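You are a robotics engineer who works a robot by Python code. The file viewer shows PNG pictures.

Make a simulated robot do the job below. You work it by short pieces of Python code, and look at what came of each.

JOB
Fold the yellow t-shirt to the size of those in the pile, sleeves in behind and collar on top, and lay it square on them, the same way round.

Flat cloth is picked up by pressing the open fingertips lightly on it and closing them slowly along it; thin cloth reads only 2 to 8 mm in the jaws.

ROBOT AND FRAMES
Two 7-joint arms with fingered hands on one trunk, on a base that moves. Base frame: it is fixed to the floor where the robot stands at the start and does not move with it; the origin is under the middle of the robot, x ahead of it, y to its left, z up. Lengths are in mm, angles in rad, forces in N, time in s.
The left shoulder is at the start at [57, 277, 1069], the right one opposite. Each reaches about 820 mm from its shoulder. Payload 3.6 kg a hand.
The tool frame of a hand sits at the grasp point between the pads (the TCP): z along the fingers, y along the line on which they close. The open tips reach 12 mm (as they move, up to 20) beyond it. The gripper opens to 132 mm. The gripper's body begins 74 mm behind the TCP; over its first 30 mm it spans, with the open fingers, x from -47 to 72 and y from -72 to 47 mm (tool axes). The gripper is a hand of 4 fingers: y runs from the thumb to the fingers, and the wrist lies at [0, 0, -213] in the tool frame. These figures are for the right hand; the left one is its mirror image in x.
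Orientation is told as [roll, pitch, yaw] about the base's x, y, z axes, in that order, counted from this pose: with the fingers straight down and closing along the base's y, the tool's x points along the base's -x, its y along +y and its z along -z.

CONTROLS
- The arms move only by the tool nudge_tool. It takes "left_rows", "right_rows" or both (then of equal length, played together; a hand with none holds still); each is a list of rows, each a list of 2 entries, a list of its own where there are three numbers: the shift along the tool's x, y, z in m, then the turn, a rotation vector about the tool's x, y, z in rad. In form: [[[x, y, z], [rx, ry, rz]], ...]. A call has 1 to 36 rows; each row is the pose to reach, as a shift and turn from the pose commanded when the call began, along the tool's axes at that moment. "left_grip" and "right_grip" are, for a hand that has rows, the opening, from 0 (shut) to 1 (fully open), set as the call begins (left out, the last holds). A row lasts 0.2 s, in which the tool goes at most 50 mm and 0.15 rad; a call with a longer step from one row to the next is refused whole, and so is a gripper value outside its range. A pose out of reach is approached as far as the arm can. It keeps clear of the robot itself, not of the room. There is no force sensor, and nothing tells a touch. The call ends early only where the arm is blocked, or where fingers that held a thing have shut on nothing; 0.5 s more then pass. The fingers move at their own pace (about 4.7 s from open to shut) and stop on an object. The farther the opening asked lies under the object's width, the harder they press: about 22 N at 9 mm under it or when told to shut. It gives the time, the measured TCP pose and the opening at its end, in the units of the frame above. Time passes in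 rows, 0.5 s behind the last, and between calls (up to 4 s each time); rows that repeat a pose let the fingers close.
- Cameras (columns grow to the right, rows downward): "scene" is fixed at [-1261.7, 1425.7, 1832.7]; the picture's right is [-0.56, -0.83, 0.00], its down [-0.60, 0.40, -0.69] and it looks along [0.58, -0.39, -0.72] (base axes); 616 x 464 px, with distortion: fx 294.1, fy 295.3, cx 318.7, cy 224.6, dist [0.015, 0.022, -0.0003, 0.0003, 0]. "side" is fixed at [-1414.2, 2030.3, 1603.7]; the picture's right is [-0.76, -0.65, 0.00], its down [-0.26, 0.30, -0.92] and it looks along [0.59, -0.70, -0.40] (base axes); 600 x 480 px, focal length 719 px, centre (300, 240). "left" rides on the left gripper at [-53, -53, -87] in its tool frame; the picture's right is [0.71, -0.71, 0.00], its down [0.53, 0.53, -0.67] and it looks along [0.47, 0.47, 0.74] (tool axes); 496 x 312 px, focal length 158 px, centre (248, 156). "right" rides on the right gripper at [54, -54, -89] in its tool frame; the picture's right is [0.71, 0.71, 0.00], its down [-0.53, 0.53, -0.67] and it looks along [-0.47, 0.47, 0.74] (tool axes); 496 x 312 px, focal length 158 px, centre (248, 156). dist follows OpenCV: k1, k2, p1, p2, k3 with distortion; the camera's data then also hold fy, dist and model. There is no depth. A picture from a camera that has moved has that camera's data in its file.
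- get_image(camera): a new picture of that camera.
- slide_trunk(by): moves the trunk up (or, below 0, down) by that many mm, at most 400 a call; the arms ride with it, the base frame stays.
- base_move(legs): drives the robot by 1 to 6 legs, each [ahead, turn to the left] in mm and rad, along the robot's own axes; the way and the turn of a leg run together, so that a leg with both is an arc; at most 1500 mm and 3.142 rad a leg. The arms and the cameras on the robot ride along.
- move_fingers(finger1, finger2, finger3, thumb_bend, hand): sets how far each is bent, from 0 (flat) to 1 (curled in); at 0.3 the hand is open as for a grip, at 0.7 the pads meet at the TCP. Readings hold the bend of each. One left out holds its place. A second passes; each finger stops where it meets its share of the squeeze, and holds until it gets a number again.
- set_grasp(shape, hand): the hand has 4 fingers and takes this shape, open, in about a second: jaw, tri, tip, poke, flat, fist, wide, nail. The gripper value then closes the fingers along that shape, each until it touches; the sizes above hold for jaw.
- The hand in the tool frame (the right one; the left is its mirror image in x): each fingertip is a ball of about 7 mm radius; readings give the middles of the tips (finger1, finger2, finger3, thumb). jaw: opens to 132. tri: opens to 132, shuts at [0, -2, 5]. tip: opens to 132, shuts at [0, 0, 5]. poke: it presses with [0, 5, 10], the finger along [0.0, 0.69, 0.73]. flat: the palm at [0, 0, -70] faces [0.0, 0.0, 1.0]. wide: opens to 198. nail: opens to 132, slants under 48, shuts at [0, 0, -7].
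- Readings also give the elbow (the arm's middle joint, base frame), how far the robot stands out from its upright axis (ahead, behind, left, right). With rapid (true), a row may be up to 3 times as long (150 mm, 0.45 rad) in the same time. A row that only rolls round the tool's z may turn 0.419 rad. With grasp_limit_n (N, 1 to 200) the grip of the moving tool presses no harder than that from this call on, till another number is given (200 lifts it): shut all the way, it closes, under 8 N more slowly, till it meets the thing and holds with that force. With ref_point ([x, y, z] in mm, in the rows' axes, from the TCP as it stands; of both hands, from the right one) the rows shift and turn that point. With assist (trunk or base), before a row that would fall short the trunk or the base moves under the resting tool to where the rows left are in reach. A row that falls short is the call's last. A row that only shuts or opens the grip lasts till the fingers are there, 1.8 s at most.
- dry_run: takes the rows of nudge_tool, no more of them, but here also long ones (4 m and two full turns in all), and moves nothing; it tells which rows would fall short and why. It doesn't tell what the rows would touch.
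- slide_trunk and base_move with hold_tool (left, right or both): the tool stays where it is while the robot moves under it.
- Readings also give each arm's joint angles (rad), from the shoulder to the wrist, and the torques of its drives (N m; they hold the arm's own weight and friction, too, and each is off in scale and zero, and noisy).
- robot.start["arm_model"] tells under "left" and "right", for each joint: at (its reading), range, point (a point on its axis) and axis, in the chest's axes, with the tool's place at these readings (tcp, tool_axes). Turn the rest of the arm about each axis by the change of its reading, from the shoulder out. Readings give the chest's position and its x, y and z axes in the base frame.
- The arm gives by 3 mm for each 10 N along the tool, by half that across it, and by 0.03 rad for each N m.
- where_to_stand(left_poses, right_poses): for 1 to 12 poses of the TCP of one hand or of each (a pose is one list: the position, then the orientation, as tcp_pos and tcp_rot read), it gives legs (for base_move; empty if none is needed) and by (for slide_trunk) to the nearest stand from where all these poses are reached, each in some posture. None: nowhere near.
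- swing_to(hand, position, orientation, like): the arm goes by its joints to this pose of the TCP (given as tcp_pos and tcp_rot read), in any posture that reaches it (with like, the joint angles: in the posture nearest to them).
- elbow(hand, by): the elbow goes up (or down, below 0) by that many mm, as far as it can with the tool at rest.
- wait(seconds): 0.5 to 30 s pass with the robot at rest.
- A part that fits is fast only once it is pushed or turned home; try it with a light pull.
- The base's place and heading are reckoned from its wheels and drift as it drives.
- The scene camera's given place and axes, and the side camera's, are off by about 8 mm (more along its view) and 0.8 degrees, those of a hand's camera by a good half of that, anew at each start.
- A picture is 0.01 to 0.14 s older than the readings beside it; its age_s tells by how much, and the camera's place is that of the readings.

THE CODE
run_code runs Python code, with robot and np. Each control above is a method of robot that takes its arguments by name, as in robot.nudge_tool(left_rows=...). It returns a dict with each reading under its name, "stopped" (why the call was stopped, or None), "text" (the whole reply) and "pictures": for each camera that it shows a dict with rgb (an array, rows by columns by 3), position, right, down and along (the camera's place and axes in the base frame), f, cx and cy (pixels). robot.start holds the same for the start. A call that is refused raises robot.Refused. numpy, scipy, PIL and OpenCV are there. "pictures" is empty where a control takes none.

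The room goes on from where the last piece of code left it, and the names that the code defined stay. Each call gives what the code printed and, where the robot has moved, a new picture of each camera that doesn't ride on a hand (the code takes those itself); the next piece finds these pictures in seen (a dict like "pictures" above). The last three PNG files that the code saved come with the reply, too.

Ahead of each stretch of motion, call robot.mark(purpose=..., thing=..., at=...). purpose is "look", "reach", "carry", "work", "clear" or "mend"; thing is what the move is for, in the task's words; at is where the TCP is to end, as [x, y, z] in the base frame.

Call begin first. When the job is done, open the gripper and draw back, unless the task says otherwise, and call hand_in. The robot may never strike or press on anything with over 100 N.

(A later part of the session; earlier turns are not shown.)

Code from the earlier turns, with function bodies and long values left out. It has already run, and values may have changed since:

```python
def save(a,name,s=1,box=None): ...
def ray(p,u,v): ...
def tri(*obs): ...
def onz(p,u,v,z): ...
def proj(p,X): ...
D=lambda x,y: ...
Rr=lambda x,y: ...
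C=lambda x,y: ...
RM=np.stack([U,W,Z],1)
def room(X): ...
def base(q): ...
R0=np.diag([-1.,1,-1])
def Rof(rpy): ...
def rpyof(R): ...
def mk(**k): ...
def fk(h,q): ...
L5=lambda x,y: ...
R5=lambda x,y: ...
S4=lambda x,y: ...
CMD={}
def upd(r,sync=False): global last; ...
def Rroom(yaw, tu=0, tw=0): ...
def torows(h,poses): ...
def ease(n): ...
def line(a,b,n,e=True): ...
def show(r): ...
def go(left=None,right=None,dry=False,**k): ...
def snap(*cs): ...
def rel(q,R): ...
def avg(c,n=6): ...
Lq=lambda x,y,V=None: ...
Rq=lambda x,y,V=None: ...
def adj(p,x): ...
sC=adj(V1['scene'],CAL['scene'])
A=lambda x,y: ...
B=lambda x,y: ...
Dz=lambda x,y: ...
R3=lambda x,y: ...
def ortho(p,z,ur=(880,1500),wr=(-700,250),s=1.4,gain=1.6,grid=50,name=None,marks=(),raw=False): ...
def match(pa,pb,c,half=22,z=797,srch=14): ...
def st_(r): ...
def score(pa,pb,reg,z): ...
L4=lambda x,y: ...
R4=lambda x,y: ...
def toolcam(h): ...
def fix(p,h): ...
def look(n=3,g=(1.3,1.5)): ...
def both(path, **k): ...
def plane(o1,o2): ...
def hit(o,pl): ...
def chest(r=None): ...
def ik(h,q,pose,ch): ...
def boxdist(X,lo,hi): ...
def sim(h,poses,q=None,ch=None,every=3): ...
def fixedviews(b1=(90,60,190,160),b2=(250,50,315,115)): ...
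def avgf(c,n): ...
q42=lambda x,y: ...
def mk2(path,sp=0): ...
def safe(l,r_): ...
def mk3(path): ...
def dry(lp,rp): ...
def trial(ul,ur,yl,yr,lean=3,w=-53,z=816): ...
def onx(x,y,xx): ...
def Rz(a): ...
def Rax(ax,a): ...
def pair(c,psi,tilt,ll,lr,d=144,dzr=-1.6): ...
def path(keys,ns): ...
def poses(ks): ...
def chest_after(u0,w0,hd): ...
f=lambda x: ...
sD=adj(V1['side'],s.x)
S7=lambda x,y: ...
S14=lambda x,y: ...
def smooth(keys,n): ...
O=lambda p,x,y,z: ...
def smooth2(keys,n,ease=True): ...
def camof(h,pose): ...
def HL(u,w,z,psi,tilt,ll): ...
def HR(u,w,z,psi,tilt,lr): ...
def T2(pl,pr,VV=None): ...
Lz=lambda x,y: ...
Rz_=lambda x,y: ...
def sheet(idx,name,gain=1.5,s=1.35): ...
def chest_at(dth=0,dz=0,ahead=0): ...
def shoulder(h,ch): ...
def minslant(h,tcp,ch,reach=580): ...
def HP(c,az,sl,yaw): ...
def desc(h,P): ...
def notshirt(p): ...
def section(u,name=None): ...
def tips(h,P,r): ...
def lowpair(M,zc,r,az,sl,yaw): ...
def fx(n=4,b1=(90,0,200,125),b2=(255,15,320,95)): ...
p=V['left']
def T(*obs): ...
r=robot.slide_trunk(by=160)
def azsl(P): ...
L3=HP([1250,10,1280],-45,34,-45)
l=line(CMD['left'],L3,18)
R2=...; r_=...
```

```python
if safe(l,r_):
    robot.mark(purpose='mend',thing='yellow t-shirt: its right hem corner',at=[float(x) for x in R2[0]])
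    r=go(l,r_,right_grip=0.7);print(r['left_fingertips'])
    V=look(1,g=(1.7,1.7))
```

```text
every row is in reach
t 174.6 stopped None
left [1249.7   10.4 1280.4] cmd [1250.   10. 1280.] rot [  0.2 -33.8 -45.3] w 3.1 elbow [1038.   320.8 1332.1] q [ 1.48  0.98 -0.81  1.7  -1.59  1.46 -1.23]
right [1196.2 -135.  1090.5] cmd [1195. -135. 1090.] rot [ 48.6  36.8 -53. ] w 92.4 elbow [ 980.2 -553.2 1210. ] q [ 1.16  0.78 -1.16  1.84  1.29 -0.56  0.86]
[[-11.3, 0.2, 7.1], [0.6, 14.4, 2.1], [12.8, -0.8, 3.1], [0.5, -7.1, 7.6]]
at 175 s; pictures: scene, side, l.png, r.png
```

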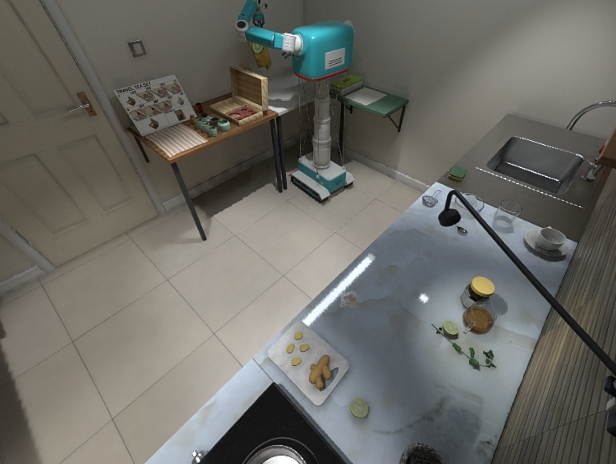

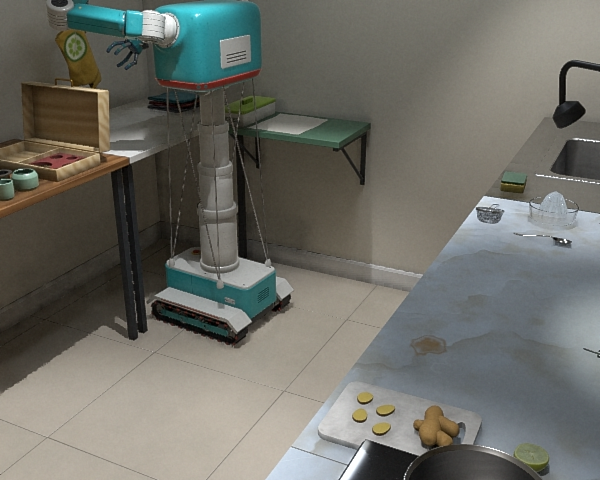

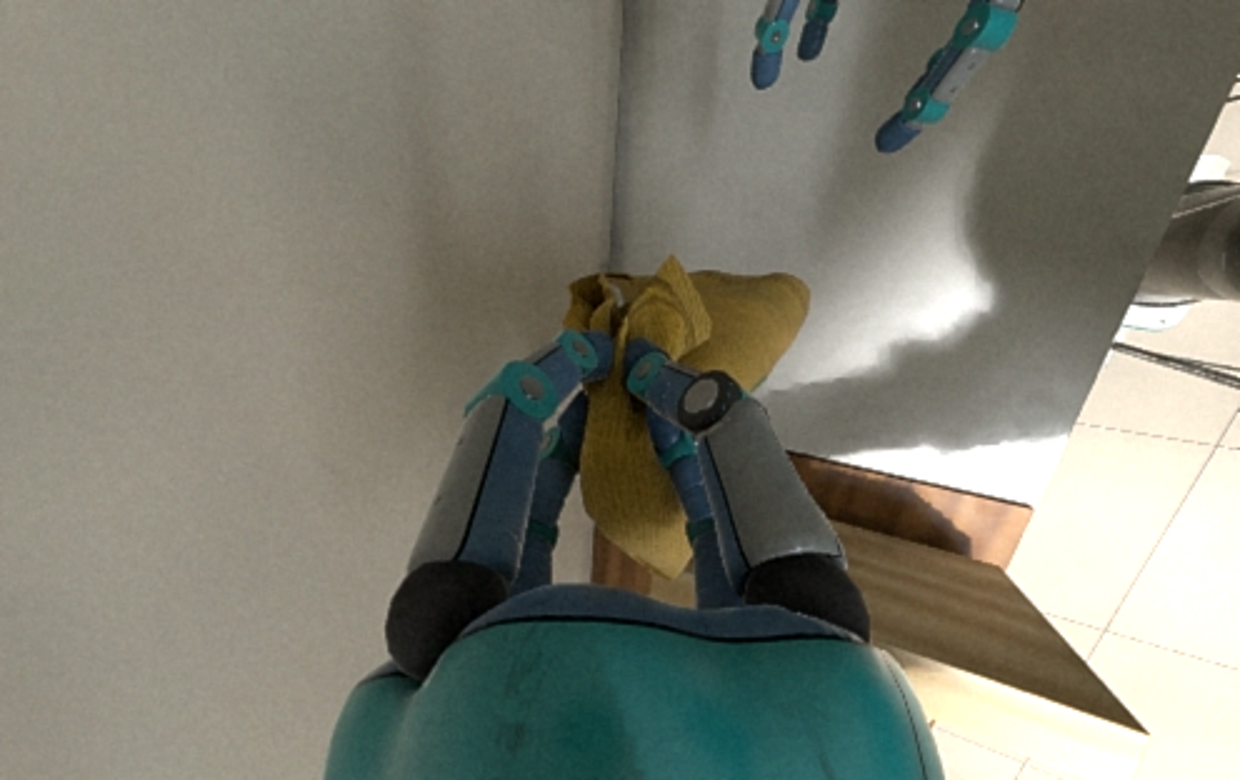

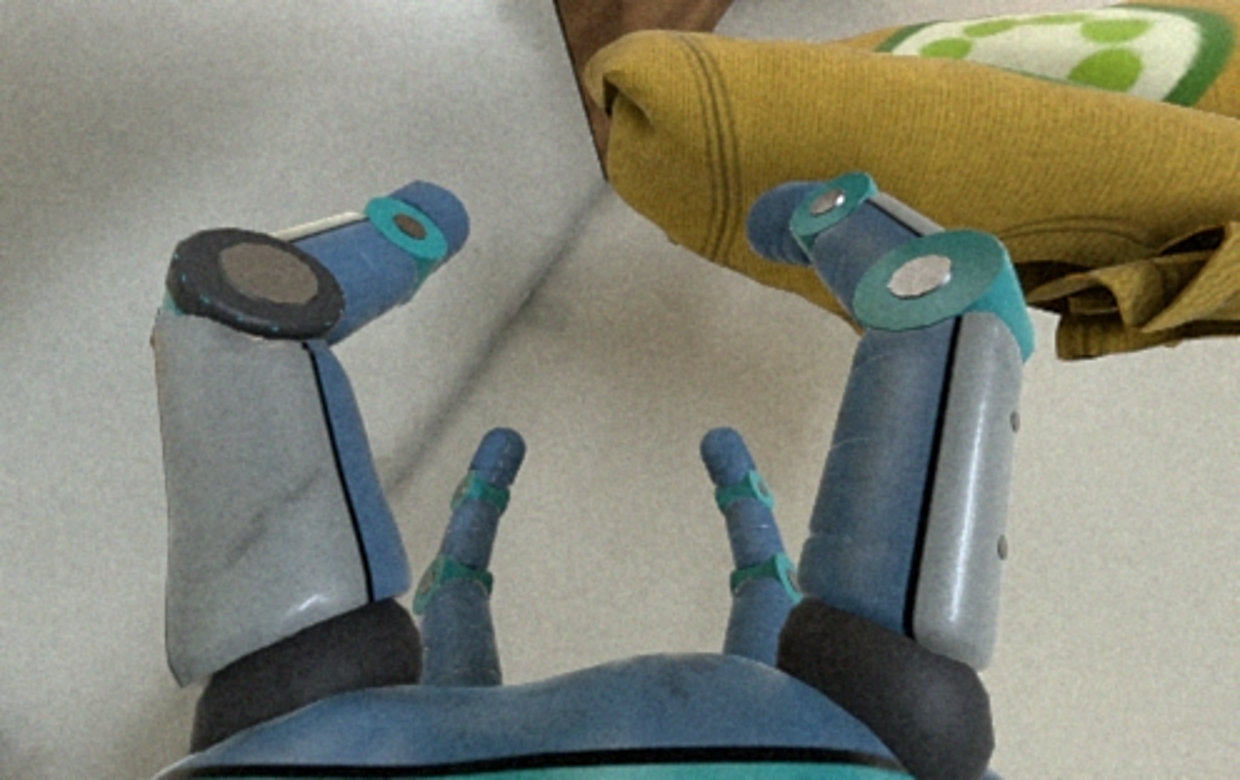

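```python
look(1);look(1);V=look(3,g=(1.7,1.7));VH=V
fx(3,(40,0,160,110),(235,15,295,85))
print(room(V['left']['position']),room(V['right']['position']))
```

```text
[1206.9  -31.  1389.8] [1106.9 -166.5 1134.9]
at 177 s; pictures: l.png, r.png, f.png
```

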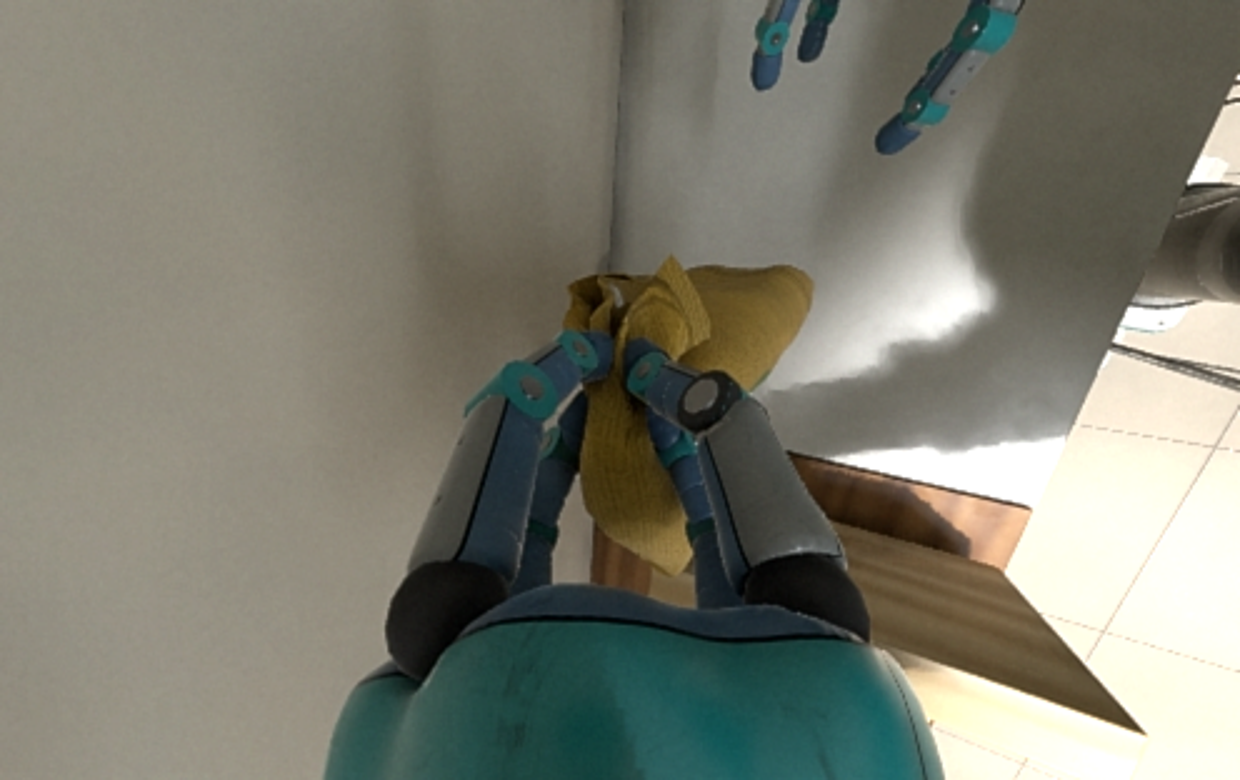

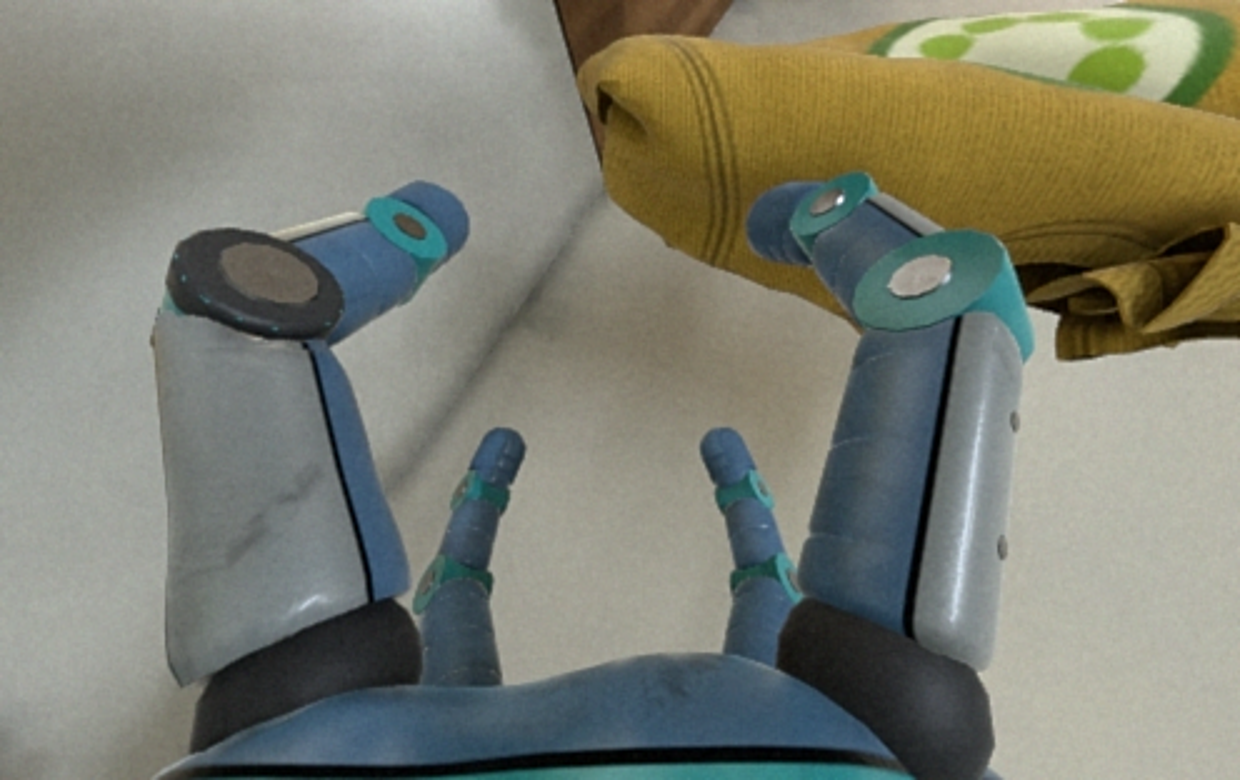

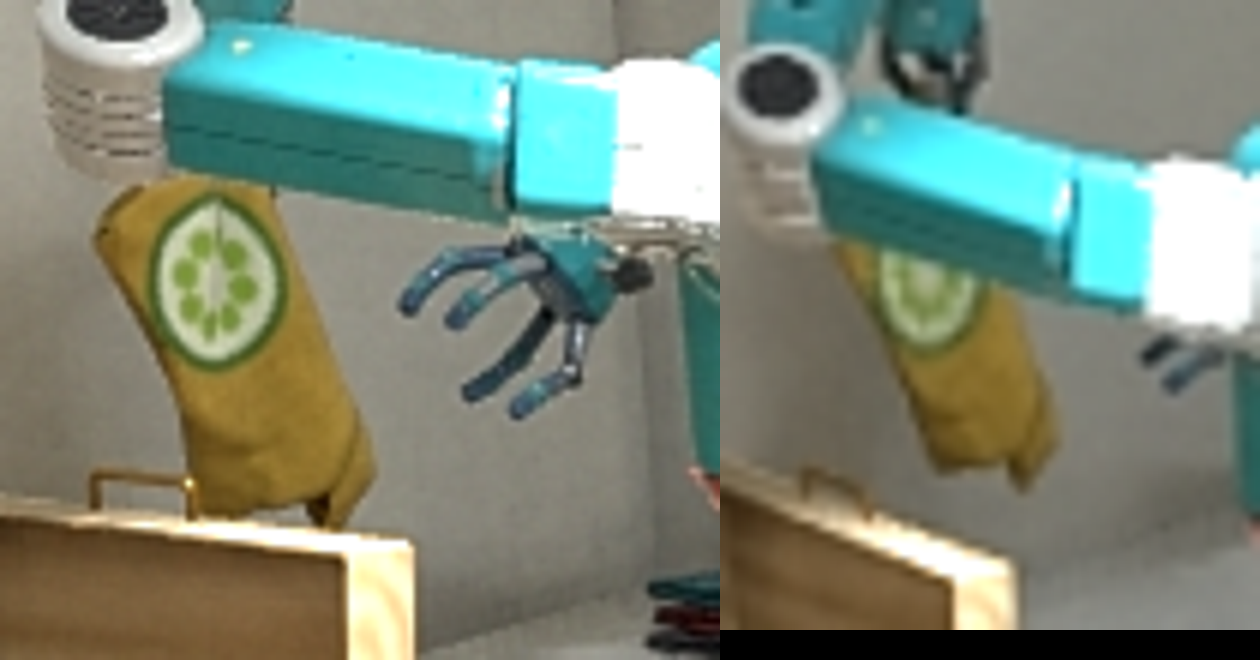

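```python
L4=HP([1250,10,1300],-45,30,-105)
l=line(CMD['left'],L4,10);sim('left',l,every=10)
if robot.dry_run(left_rows=torows('left',l))['text'].startswith('every'):
    r=go(l,None);print(r['left_fingertips'])
    look(2);look(2);V=look(3,g=(1.7,1.7));VH=V
    fx(3,(40,0,160,110),(235,15,295,85))
```

```text
left 9 q [ 1.56  0.94 -0.83  1.6  -1.55  1.55 -2.3 ] minmargin 0.46 j6 err 0.000 elbow [1043.  304. 1348.] wrist [1175.   85. 1484.] lid 268
t 179.1 stopped None
left [1249.8   10.3 1300.9] cmd [1250.   10. 1300.] rot [  26.4  -14.4 -108.6] w 3.1 elbow [1042.9  304.1 1348.9] q [ 1.56  0.94 -0.83  1.6  -1.54  1.56 -2.31]
right [1195.9 -135.1 1090.6] cmd [1195. -135. 1090.] rot [ 48.6  36.8 -53. ] w 92.4 elbow [ 980.  -553.2 1211. ] q [ 1.16  0.78 -1.16  1.84  1.29 -0.56  0.86]
[[-11.3, 0.2, 7.1], [0.6, 14.4, 2.1], [12.8, -0.8, 3.1], [0.5, -7.1, 7.6]]
at 180 s; pictures: scene, side, l.png, r.png, f.png
```

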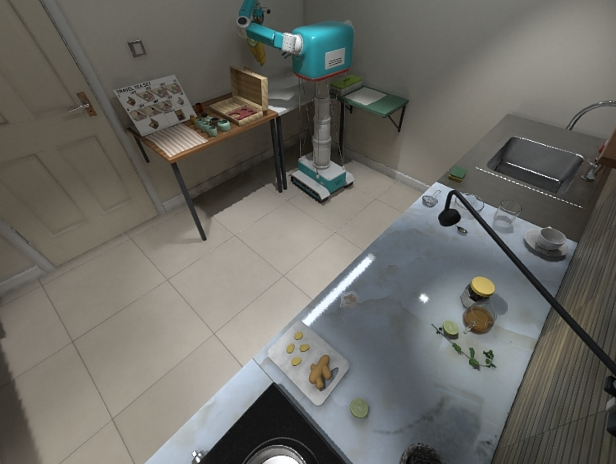

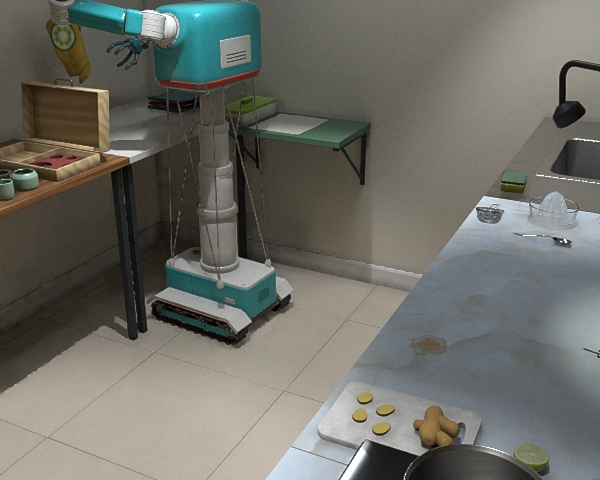

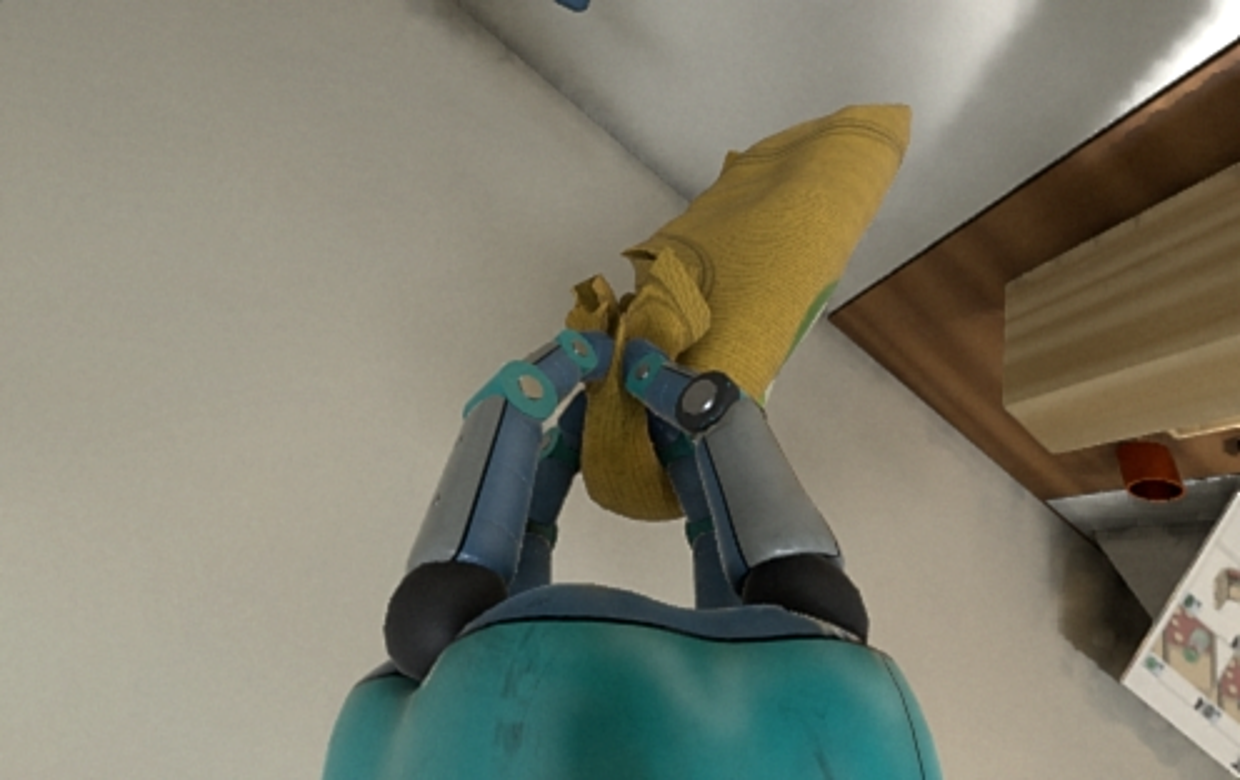

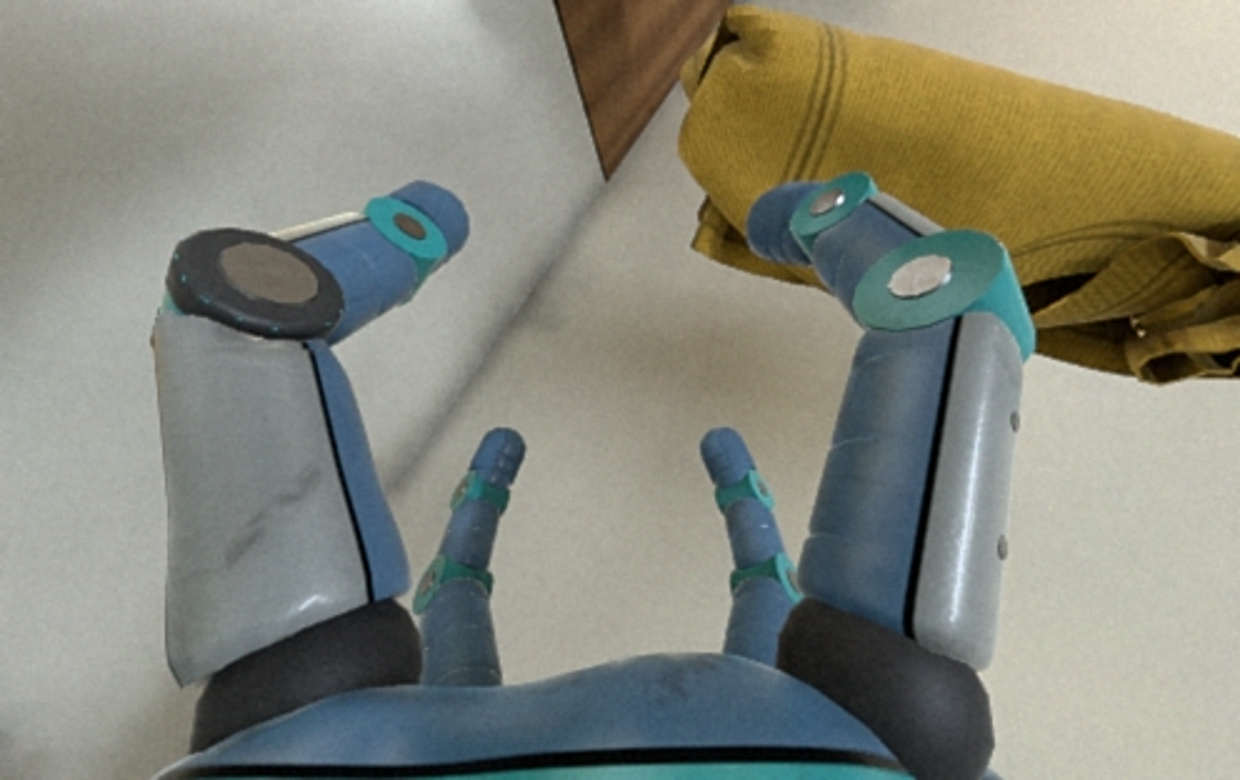

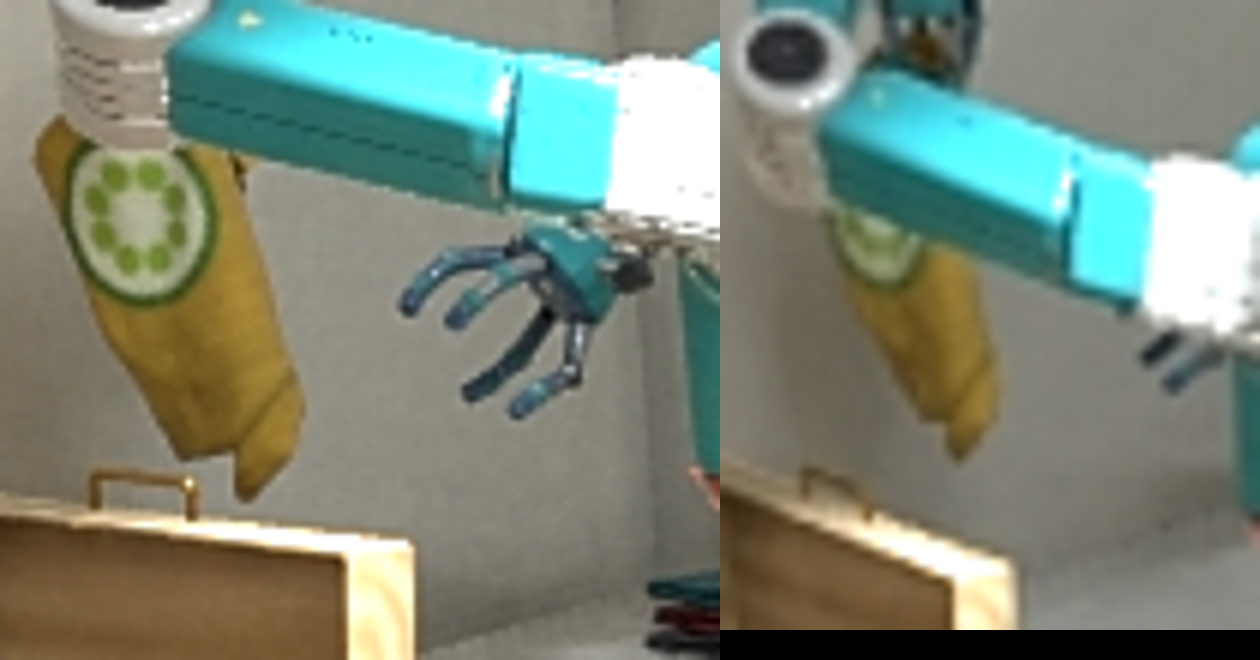

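```python
V=look(8,g=(1.7,1.7));VH=V
save(np.clip(V['right']['rgb']*2.0,0,255).astype(np.uint8),'r.png',7,box=(250,0,420,150))
save(np.clip(V['left']['rgb']*2.0,0,255).astype(np.uint8),'l.png',7,box=(220,25,380,150))
TT=lambda l,r_:T((V['left'],l[0]/2.5,l[1]/2.5),(V['right'],r_[0]/2.5,r_[1]/2.5))
print('hem',TT((728,152),(695,248)),'lowtip',TT((908,105),(735,8)),'sleeve',TT((848,105),(680,150)))
print(room(V['left']['position']),room(V['right']['position']))
```

```text
hem (array([1280.,  -21., 1056.]), [4.7, 4.7]) lowtip (array([1202.,   45., 1049.]), [2.5, 2.5]) sleeve (array([1234.,   14., 1034.]), [9.1, 9.1])
[1147.4   -2.8 1369.8] [1106.9 -166.5 1134.9]
at 180 s; pictures: r.png, l.png
```

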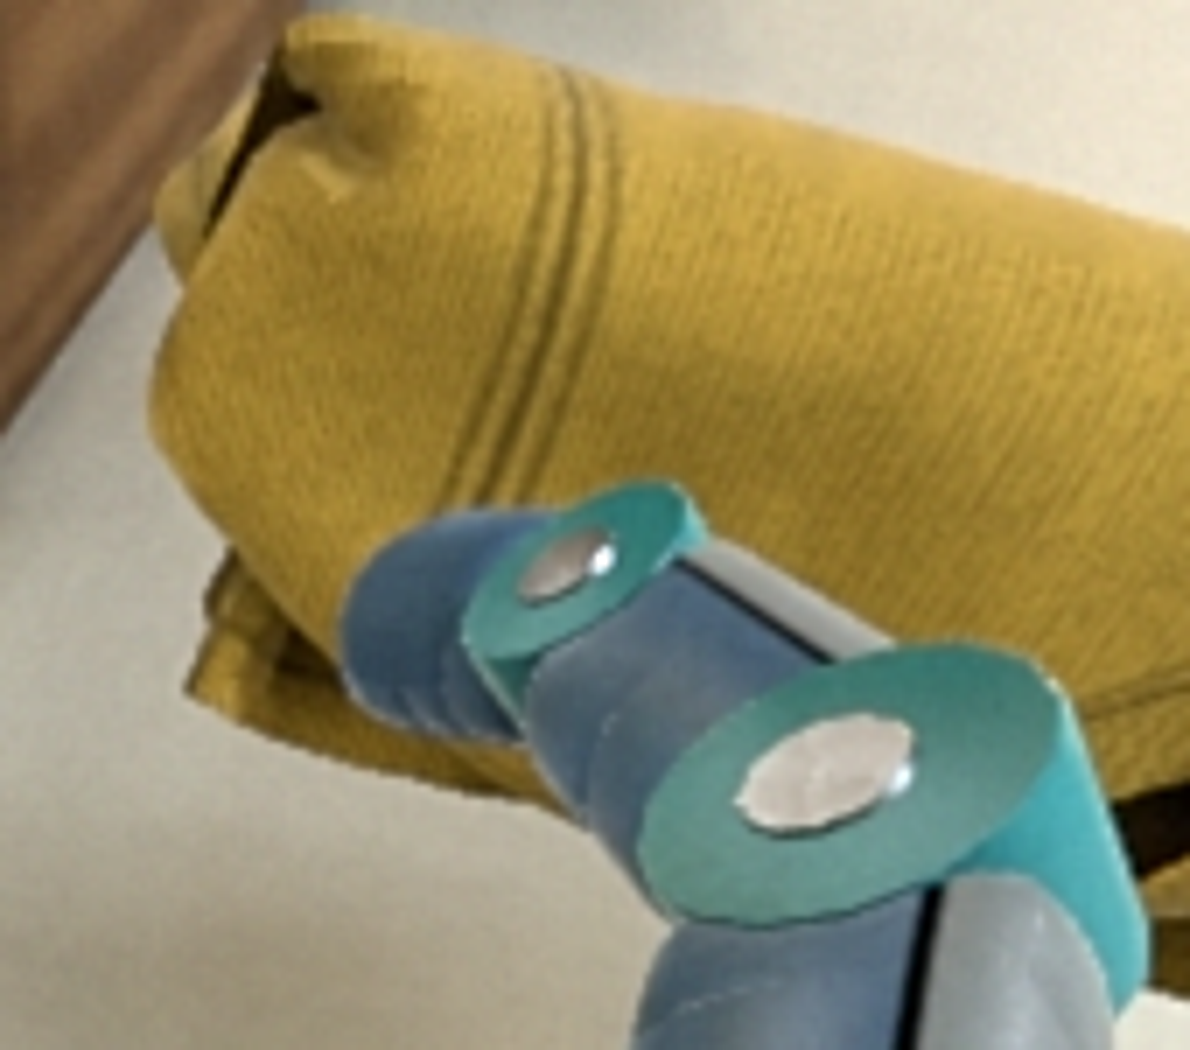

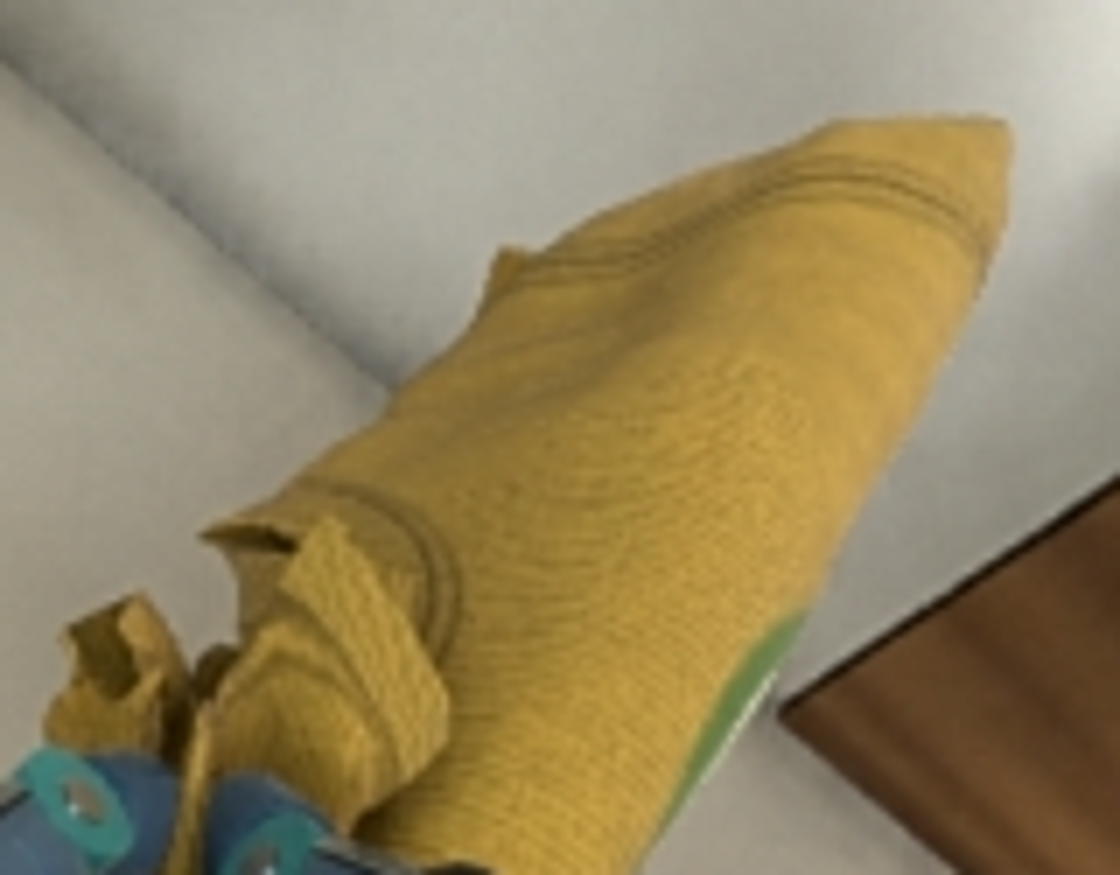

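```python
R3=HP([1270,-68,1074],76,76,-149)
r_=line(CMD['right'],R3,13);sim('right',r_,every=6);desc('right',R3)
if robot.dry_run(right_rows=torows('right',r_))['text'].startswith('every'):
    r=go(None,r_,right_grip=0.38)
    V=look(5,g=(1.7,1.9));VI=V
    fx(3,(40,0,160,110),(235,15,295,85))
```

```text
right 5 q [ 1.09  0.6  -1.05  1.52  1.77 -0.59  0.92] minmargin 0.99 j4 err 0.000 elbow [ 991. -511. 1173.] wrist [1177. -289. 1176.] lid 415
right 11 q [ 1.03  0.39 -0.93  1.2   2.09 -0.62  1.16] minmargin 0.77 j5 err 0.000 elbow [ 995. -456. 1136.] wrist [1218. -271. 1130.] lid 386
right 12 q [ 1.03  0.37 -0.92  1.17  2.12 -0.62  1.19] minmargin 0.74 j5 err 0.000 elbow [ 995. -450. 1134.] wrist [1220. -268. 1126.] lid 383
right z [ 0.23  0.94 -0.24] cam [1254. -133. 1169.] wrist [1220. -268. 1126.] tips30 [[1293.0, -63.0, 1093.0], [1290.0, -73.0, 1052.0], [1249.0, -63.0, 1052.0], [1252.0, -53.0, 1093.0]]
t 183.1 stopped None
left [1249.8   10.3 1301. ] cmd [1250.   10. 1300.] rot [  26.4  -14.5 -108.5] w 3.1 elbow [1042.9  304.1 1348.9] q [ 1.56  0.94 -0.83  1.6  -1.54  1.56 -2.3 ]
right [1271.8  -67.9 1074.3] cmd [1270.  -68. 1074.] rot [ -70.4   43.1 -180.7] w 49.5 elbow [ 994.6 -449.7 1133. ] q [ 1.03  0.37 -0.91  1.18  2.09 -0.62  1.22]
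at 183 s; pictures: scene, side, l.png, r.png, f.png
```

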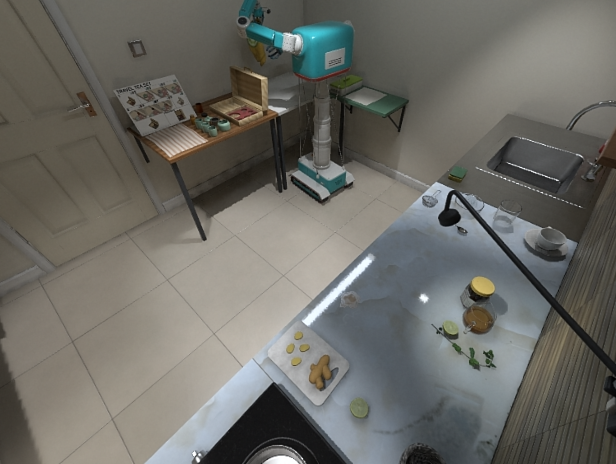

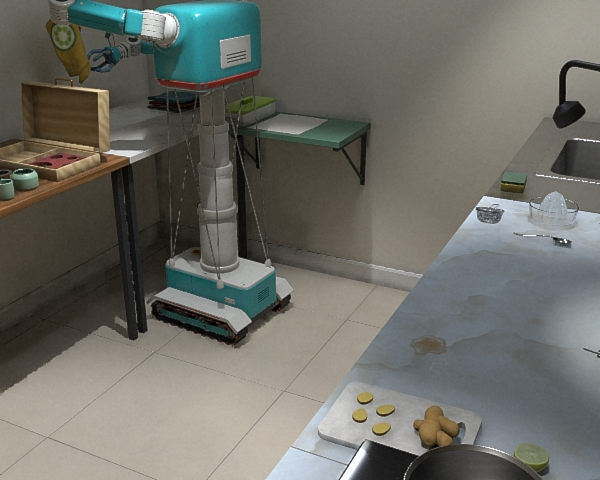

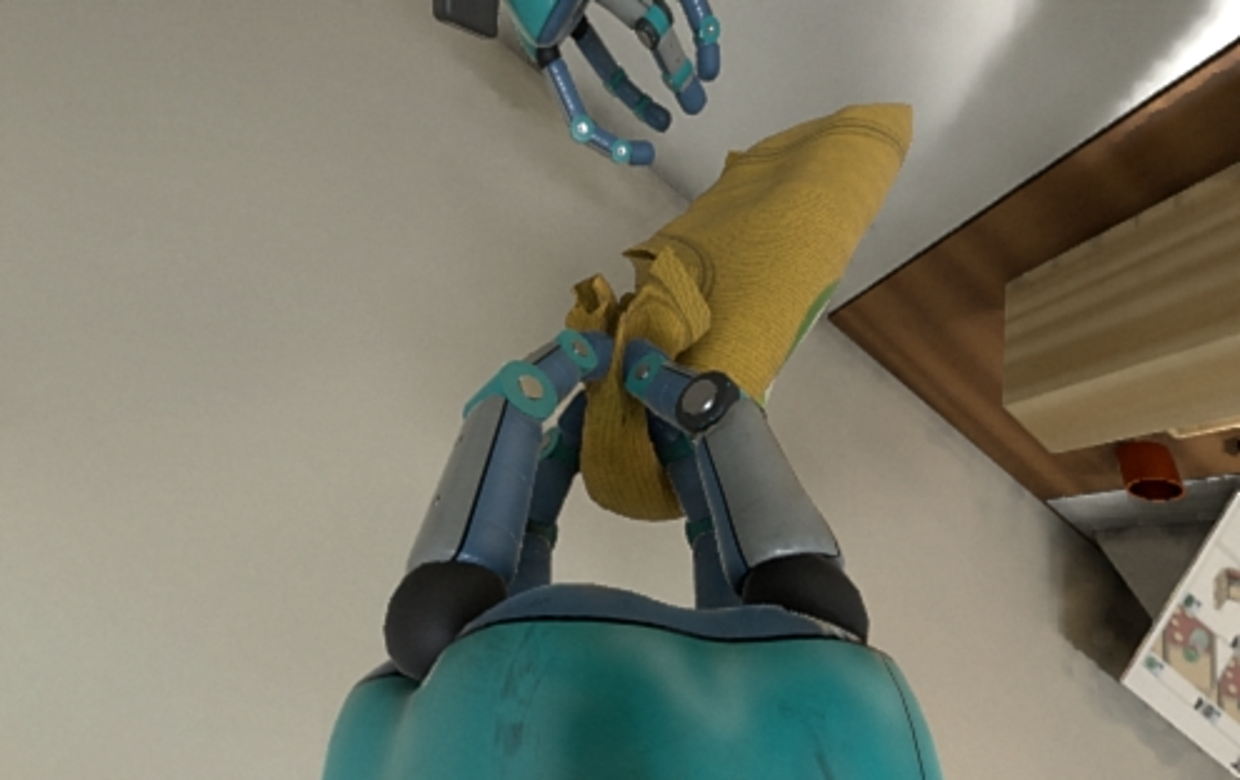

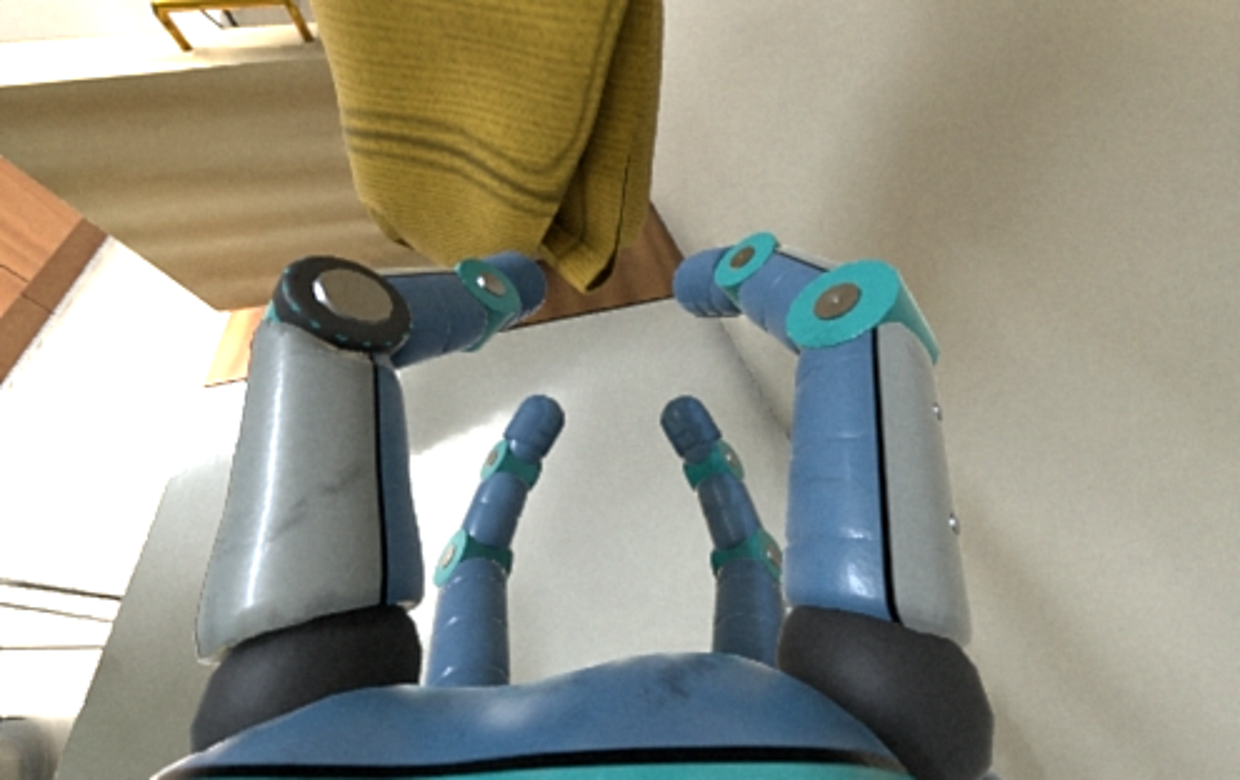

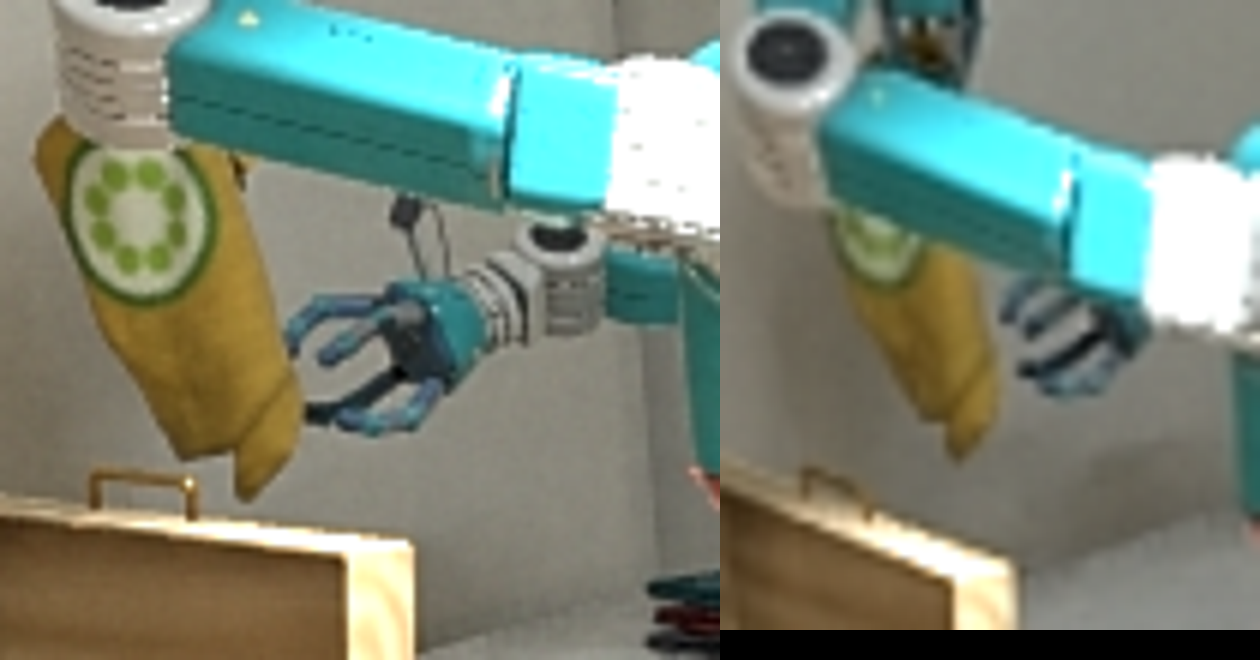

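```python
a=VH['right'];b=VI['right'];c=VI['left']
print('corner',T((a,250+185/7,690/7),(b,585/2.5,293/2.5)),T((a,250+185/7,690/7),(b,585/2.5,293/2.5),(c,728/2.5,152/2.5)))
print('shoulder',T((b,552/2.5,213/2.5),(c,220+505/7,25+285/7)))
print('notch',T((a,250+232/7,548/7),(b,543/2.5,245/2.5)))
save(np.clip(b['rgb']*2.0,0,255).astype(np.uint8),'r.png',8,box=(170,0,300,135))
```

```text
corner (array([1275.,  -18., 1055.]), [2.4, 2.4]) (array([1277.,  -22., 1058.]), [5.2, 3.9, 7.0])
shoulder (array([1270.,  -17., 1092.]), [3.5, 3.5])
notch (array([1264.,   11., 1055.]), [4.6, 4.6])
at 183 s; pictures: r.png
```

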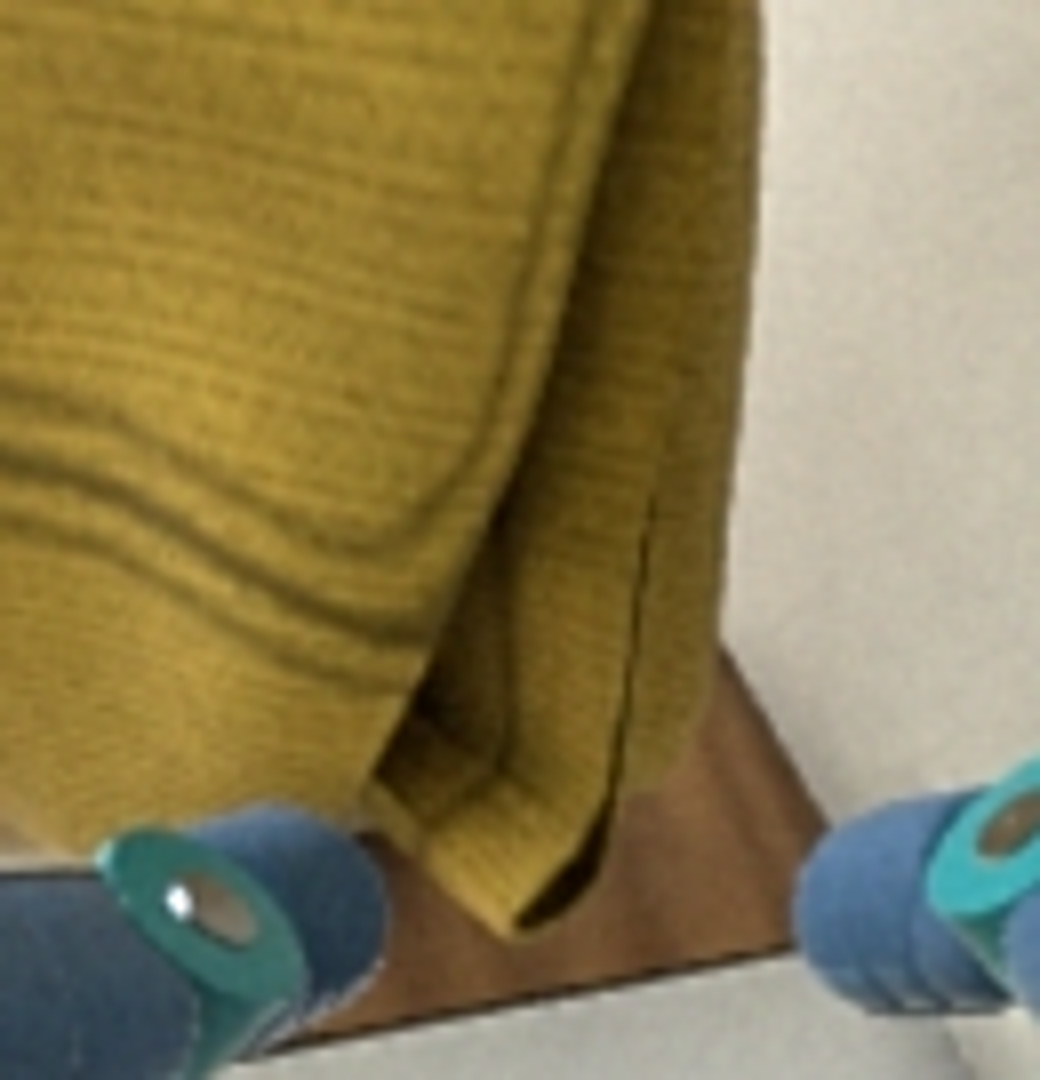

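```python
R4=HP([1280,-38,1066],84,82,-141)
r_=line(CMD['right'],R4,6);sim('right',r_,every=6)
if robot.dry_run(right_rows=torows('right',r_))['text'].startswith('every'):
    r=go(None,r_,right_grip=0.2);print(tips('right',CMD['right'],20))
    V=look(5,g=(1.7,1.9));VJ=V
    save(np.clip(V['right']['rgb']*2.0,0,255).astype(np.uint8),'r.png',7,box=(170,20,320,180))
    save(np.clip(V['left']['rgb']*2.0,0,255).astype(np.uint8),'l.png',9,box=(230,10,340,110))
```

```text
right 5 q [ 1.07  0.13 -0.74  0.73  2.25 -0.92  0.82] minmargin 0.53 j2 err 0.000 elbow [1001. -377. 1132.] wrist [1258. -248. 1096.] lid 356
t 184.7 stopped None
left [1249.8   10.3 1301.1] cmd [1250.   10. 1300.] rot [  26.4  -14.5 -108.5] w 3.1 elbow [1042.9  304.1 1348.9] q [ 1.56  0.94 -0.83  1.6  -1.54  1.56 -2.3 ]
right [1281.1  -38.2 1066.7] cmd [1280.  -38. 1066.] rot [ -78.6   44.6 -178.1] w 26.5 elbow [1001.3 -378.3 1132. ] q [ 1.07  0.14 -0.73  0.74  2.23 -0.92  0.83]
[[1295.  -33. 1079.]
 [1294.  -36. 1051.]
 [1266.  -34. 1051.]
 [1267.  -30. 1079.]]
at 185 s; pictures: scene, side, r.png, l.png
```

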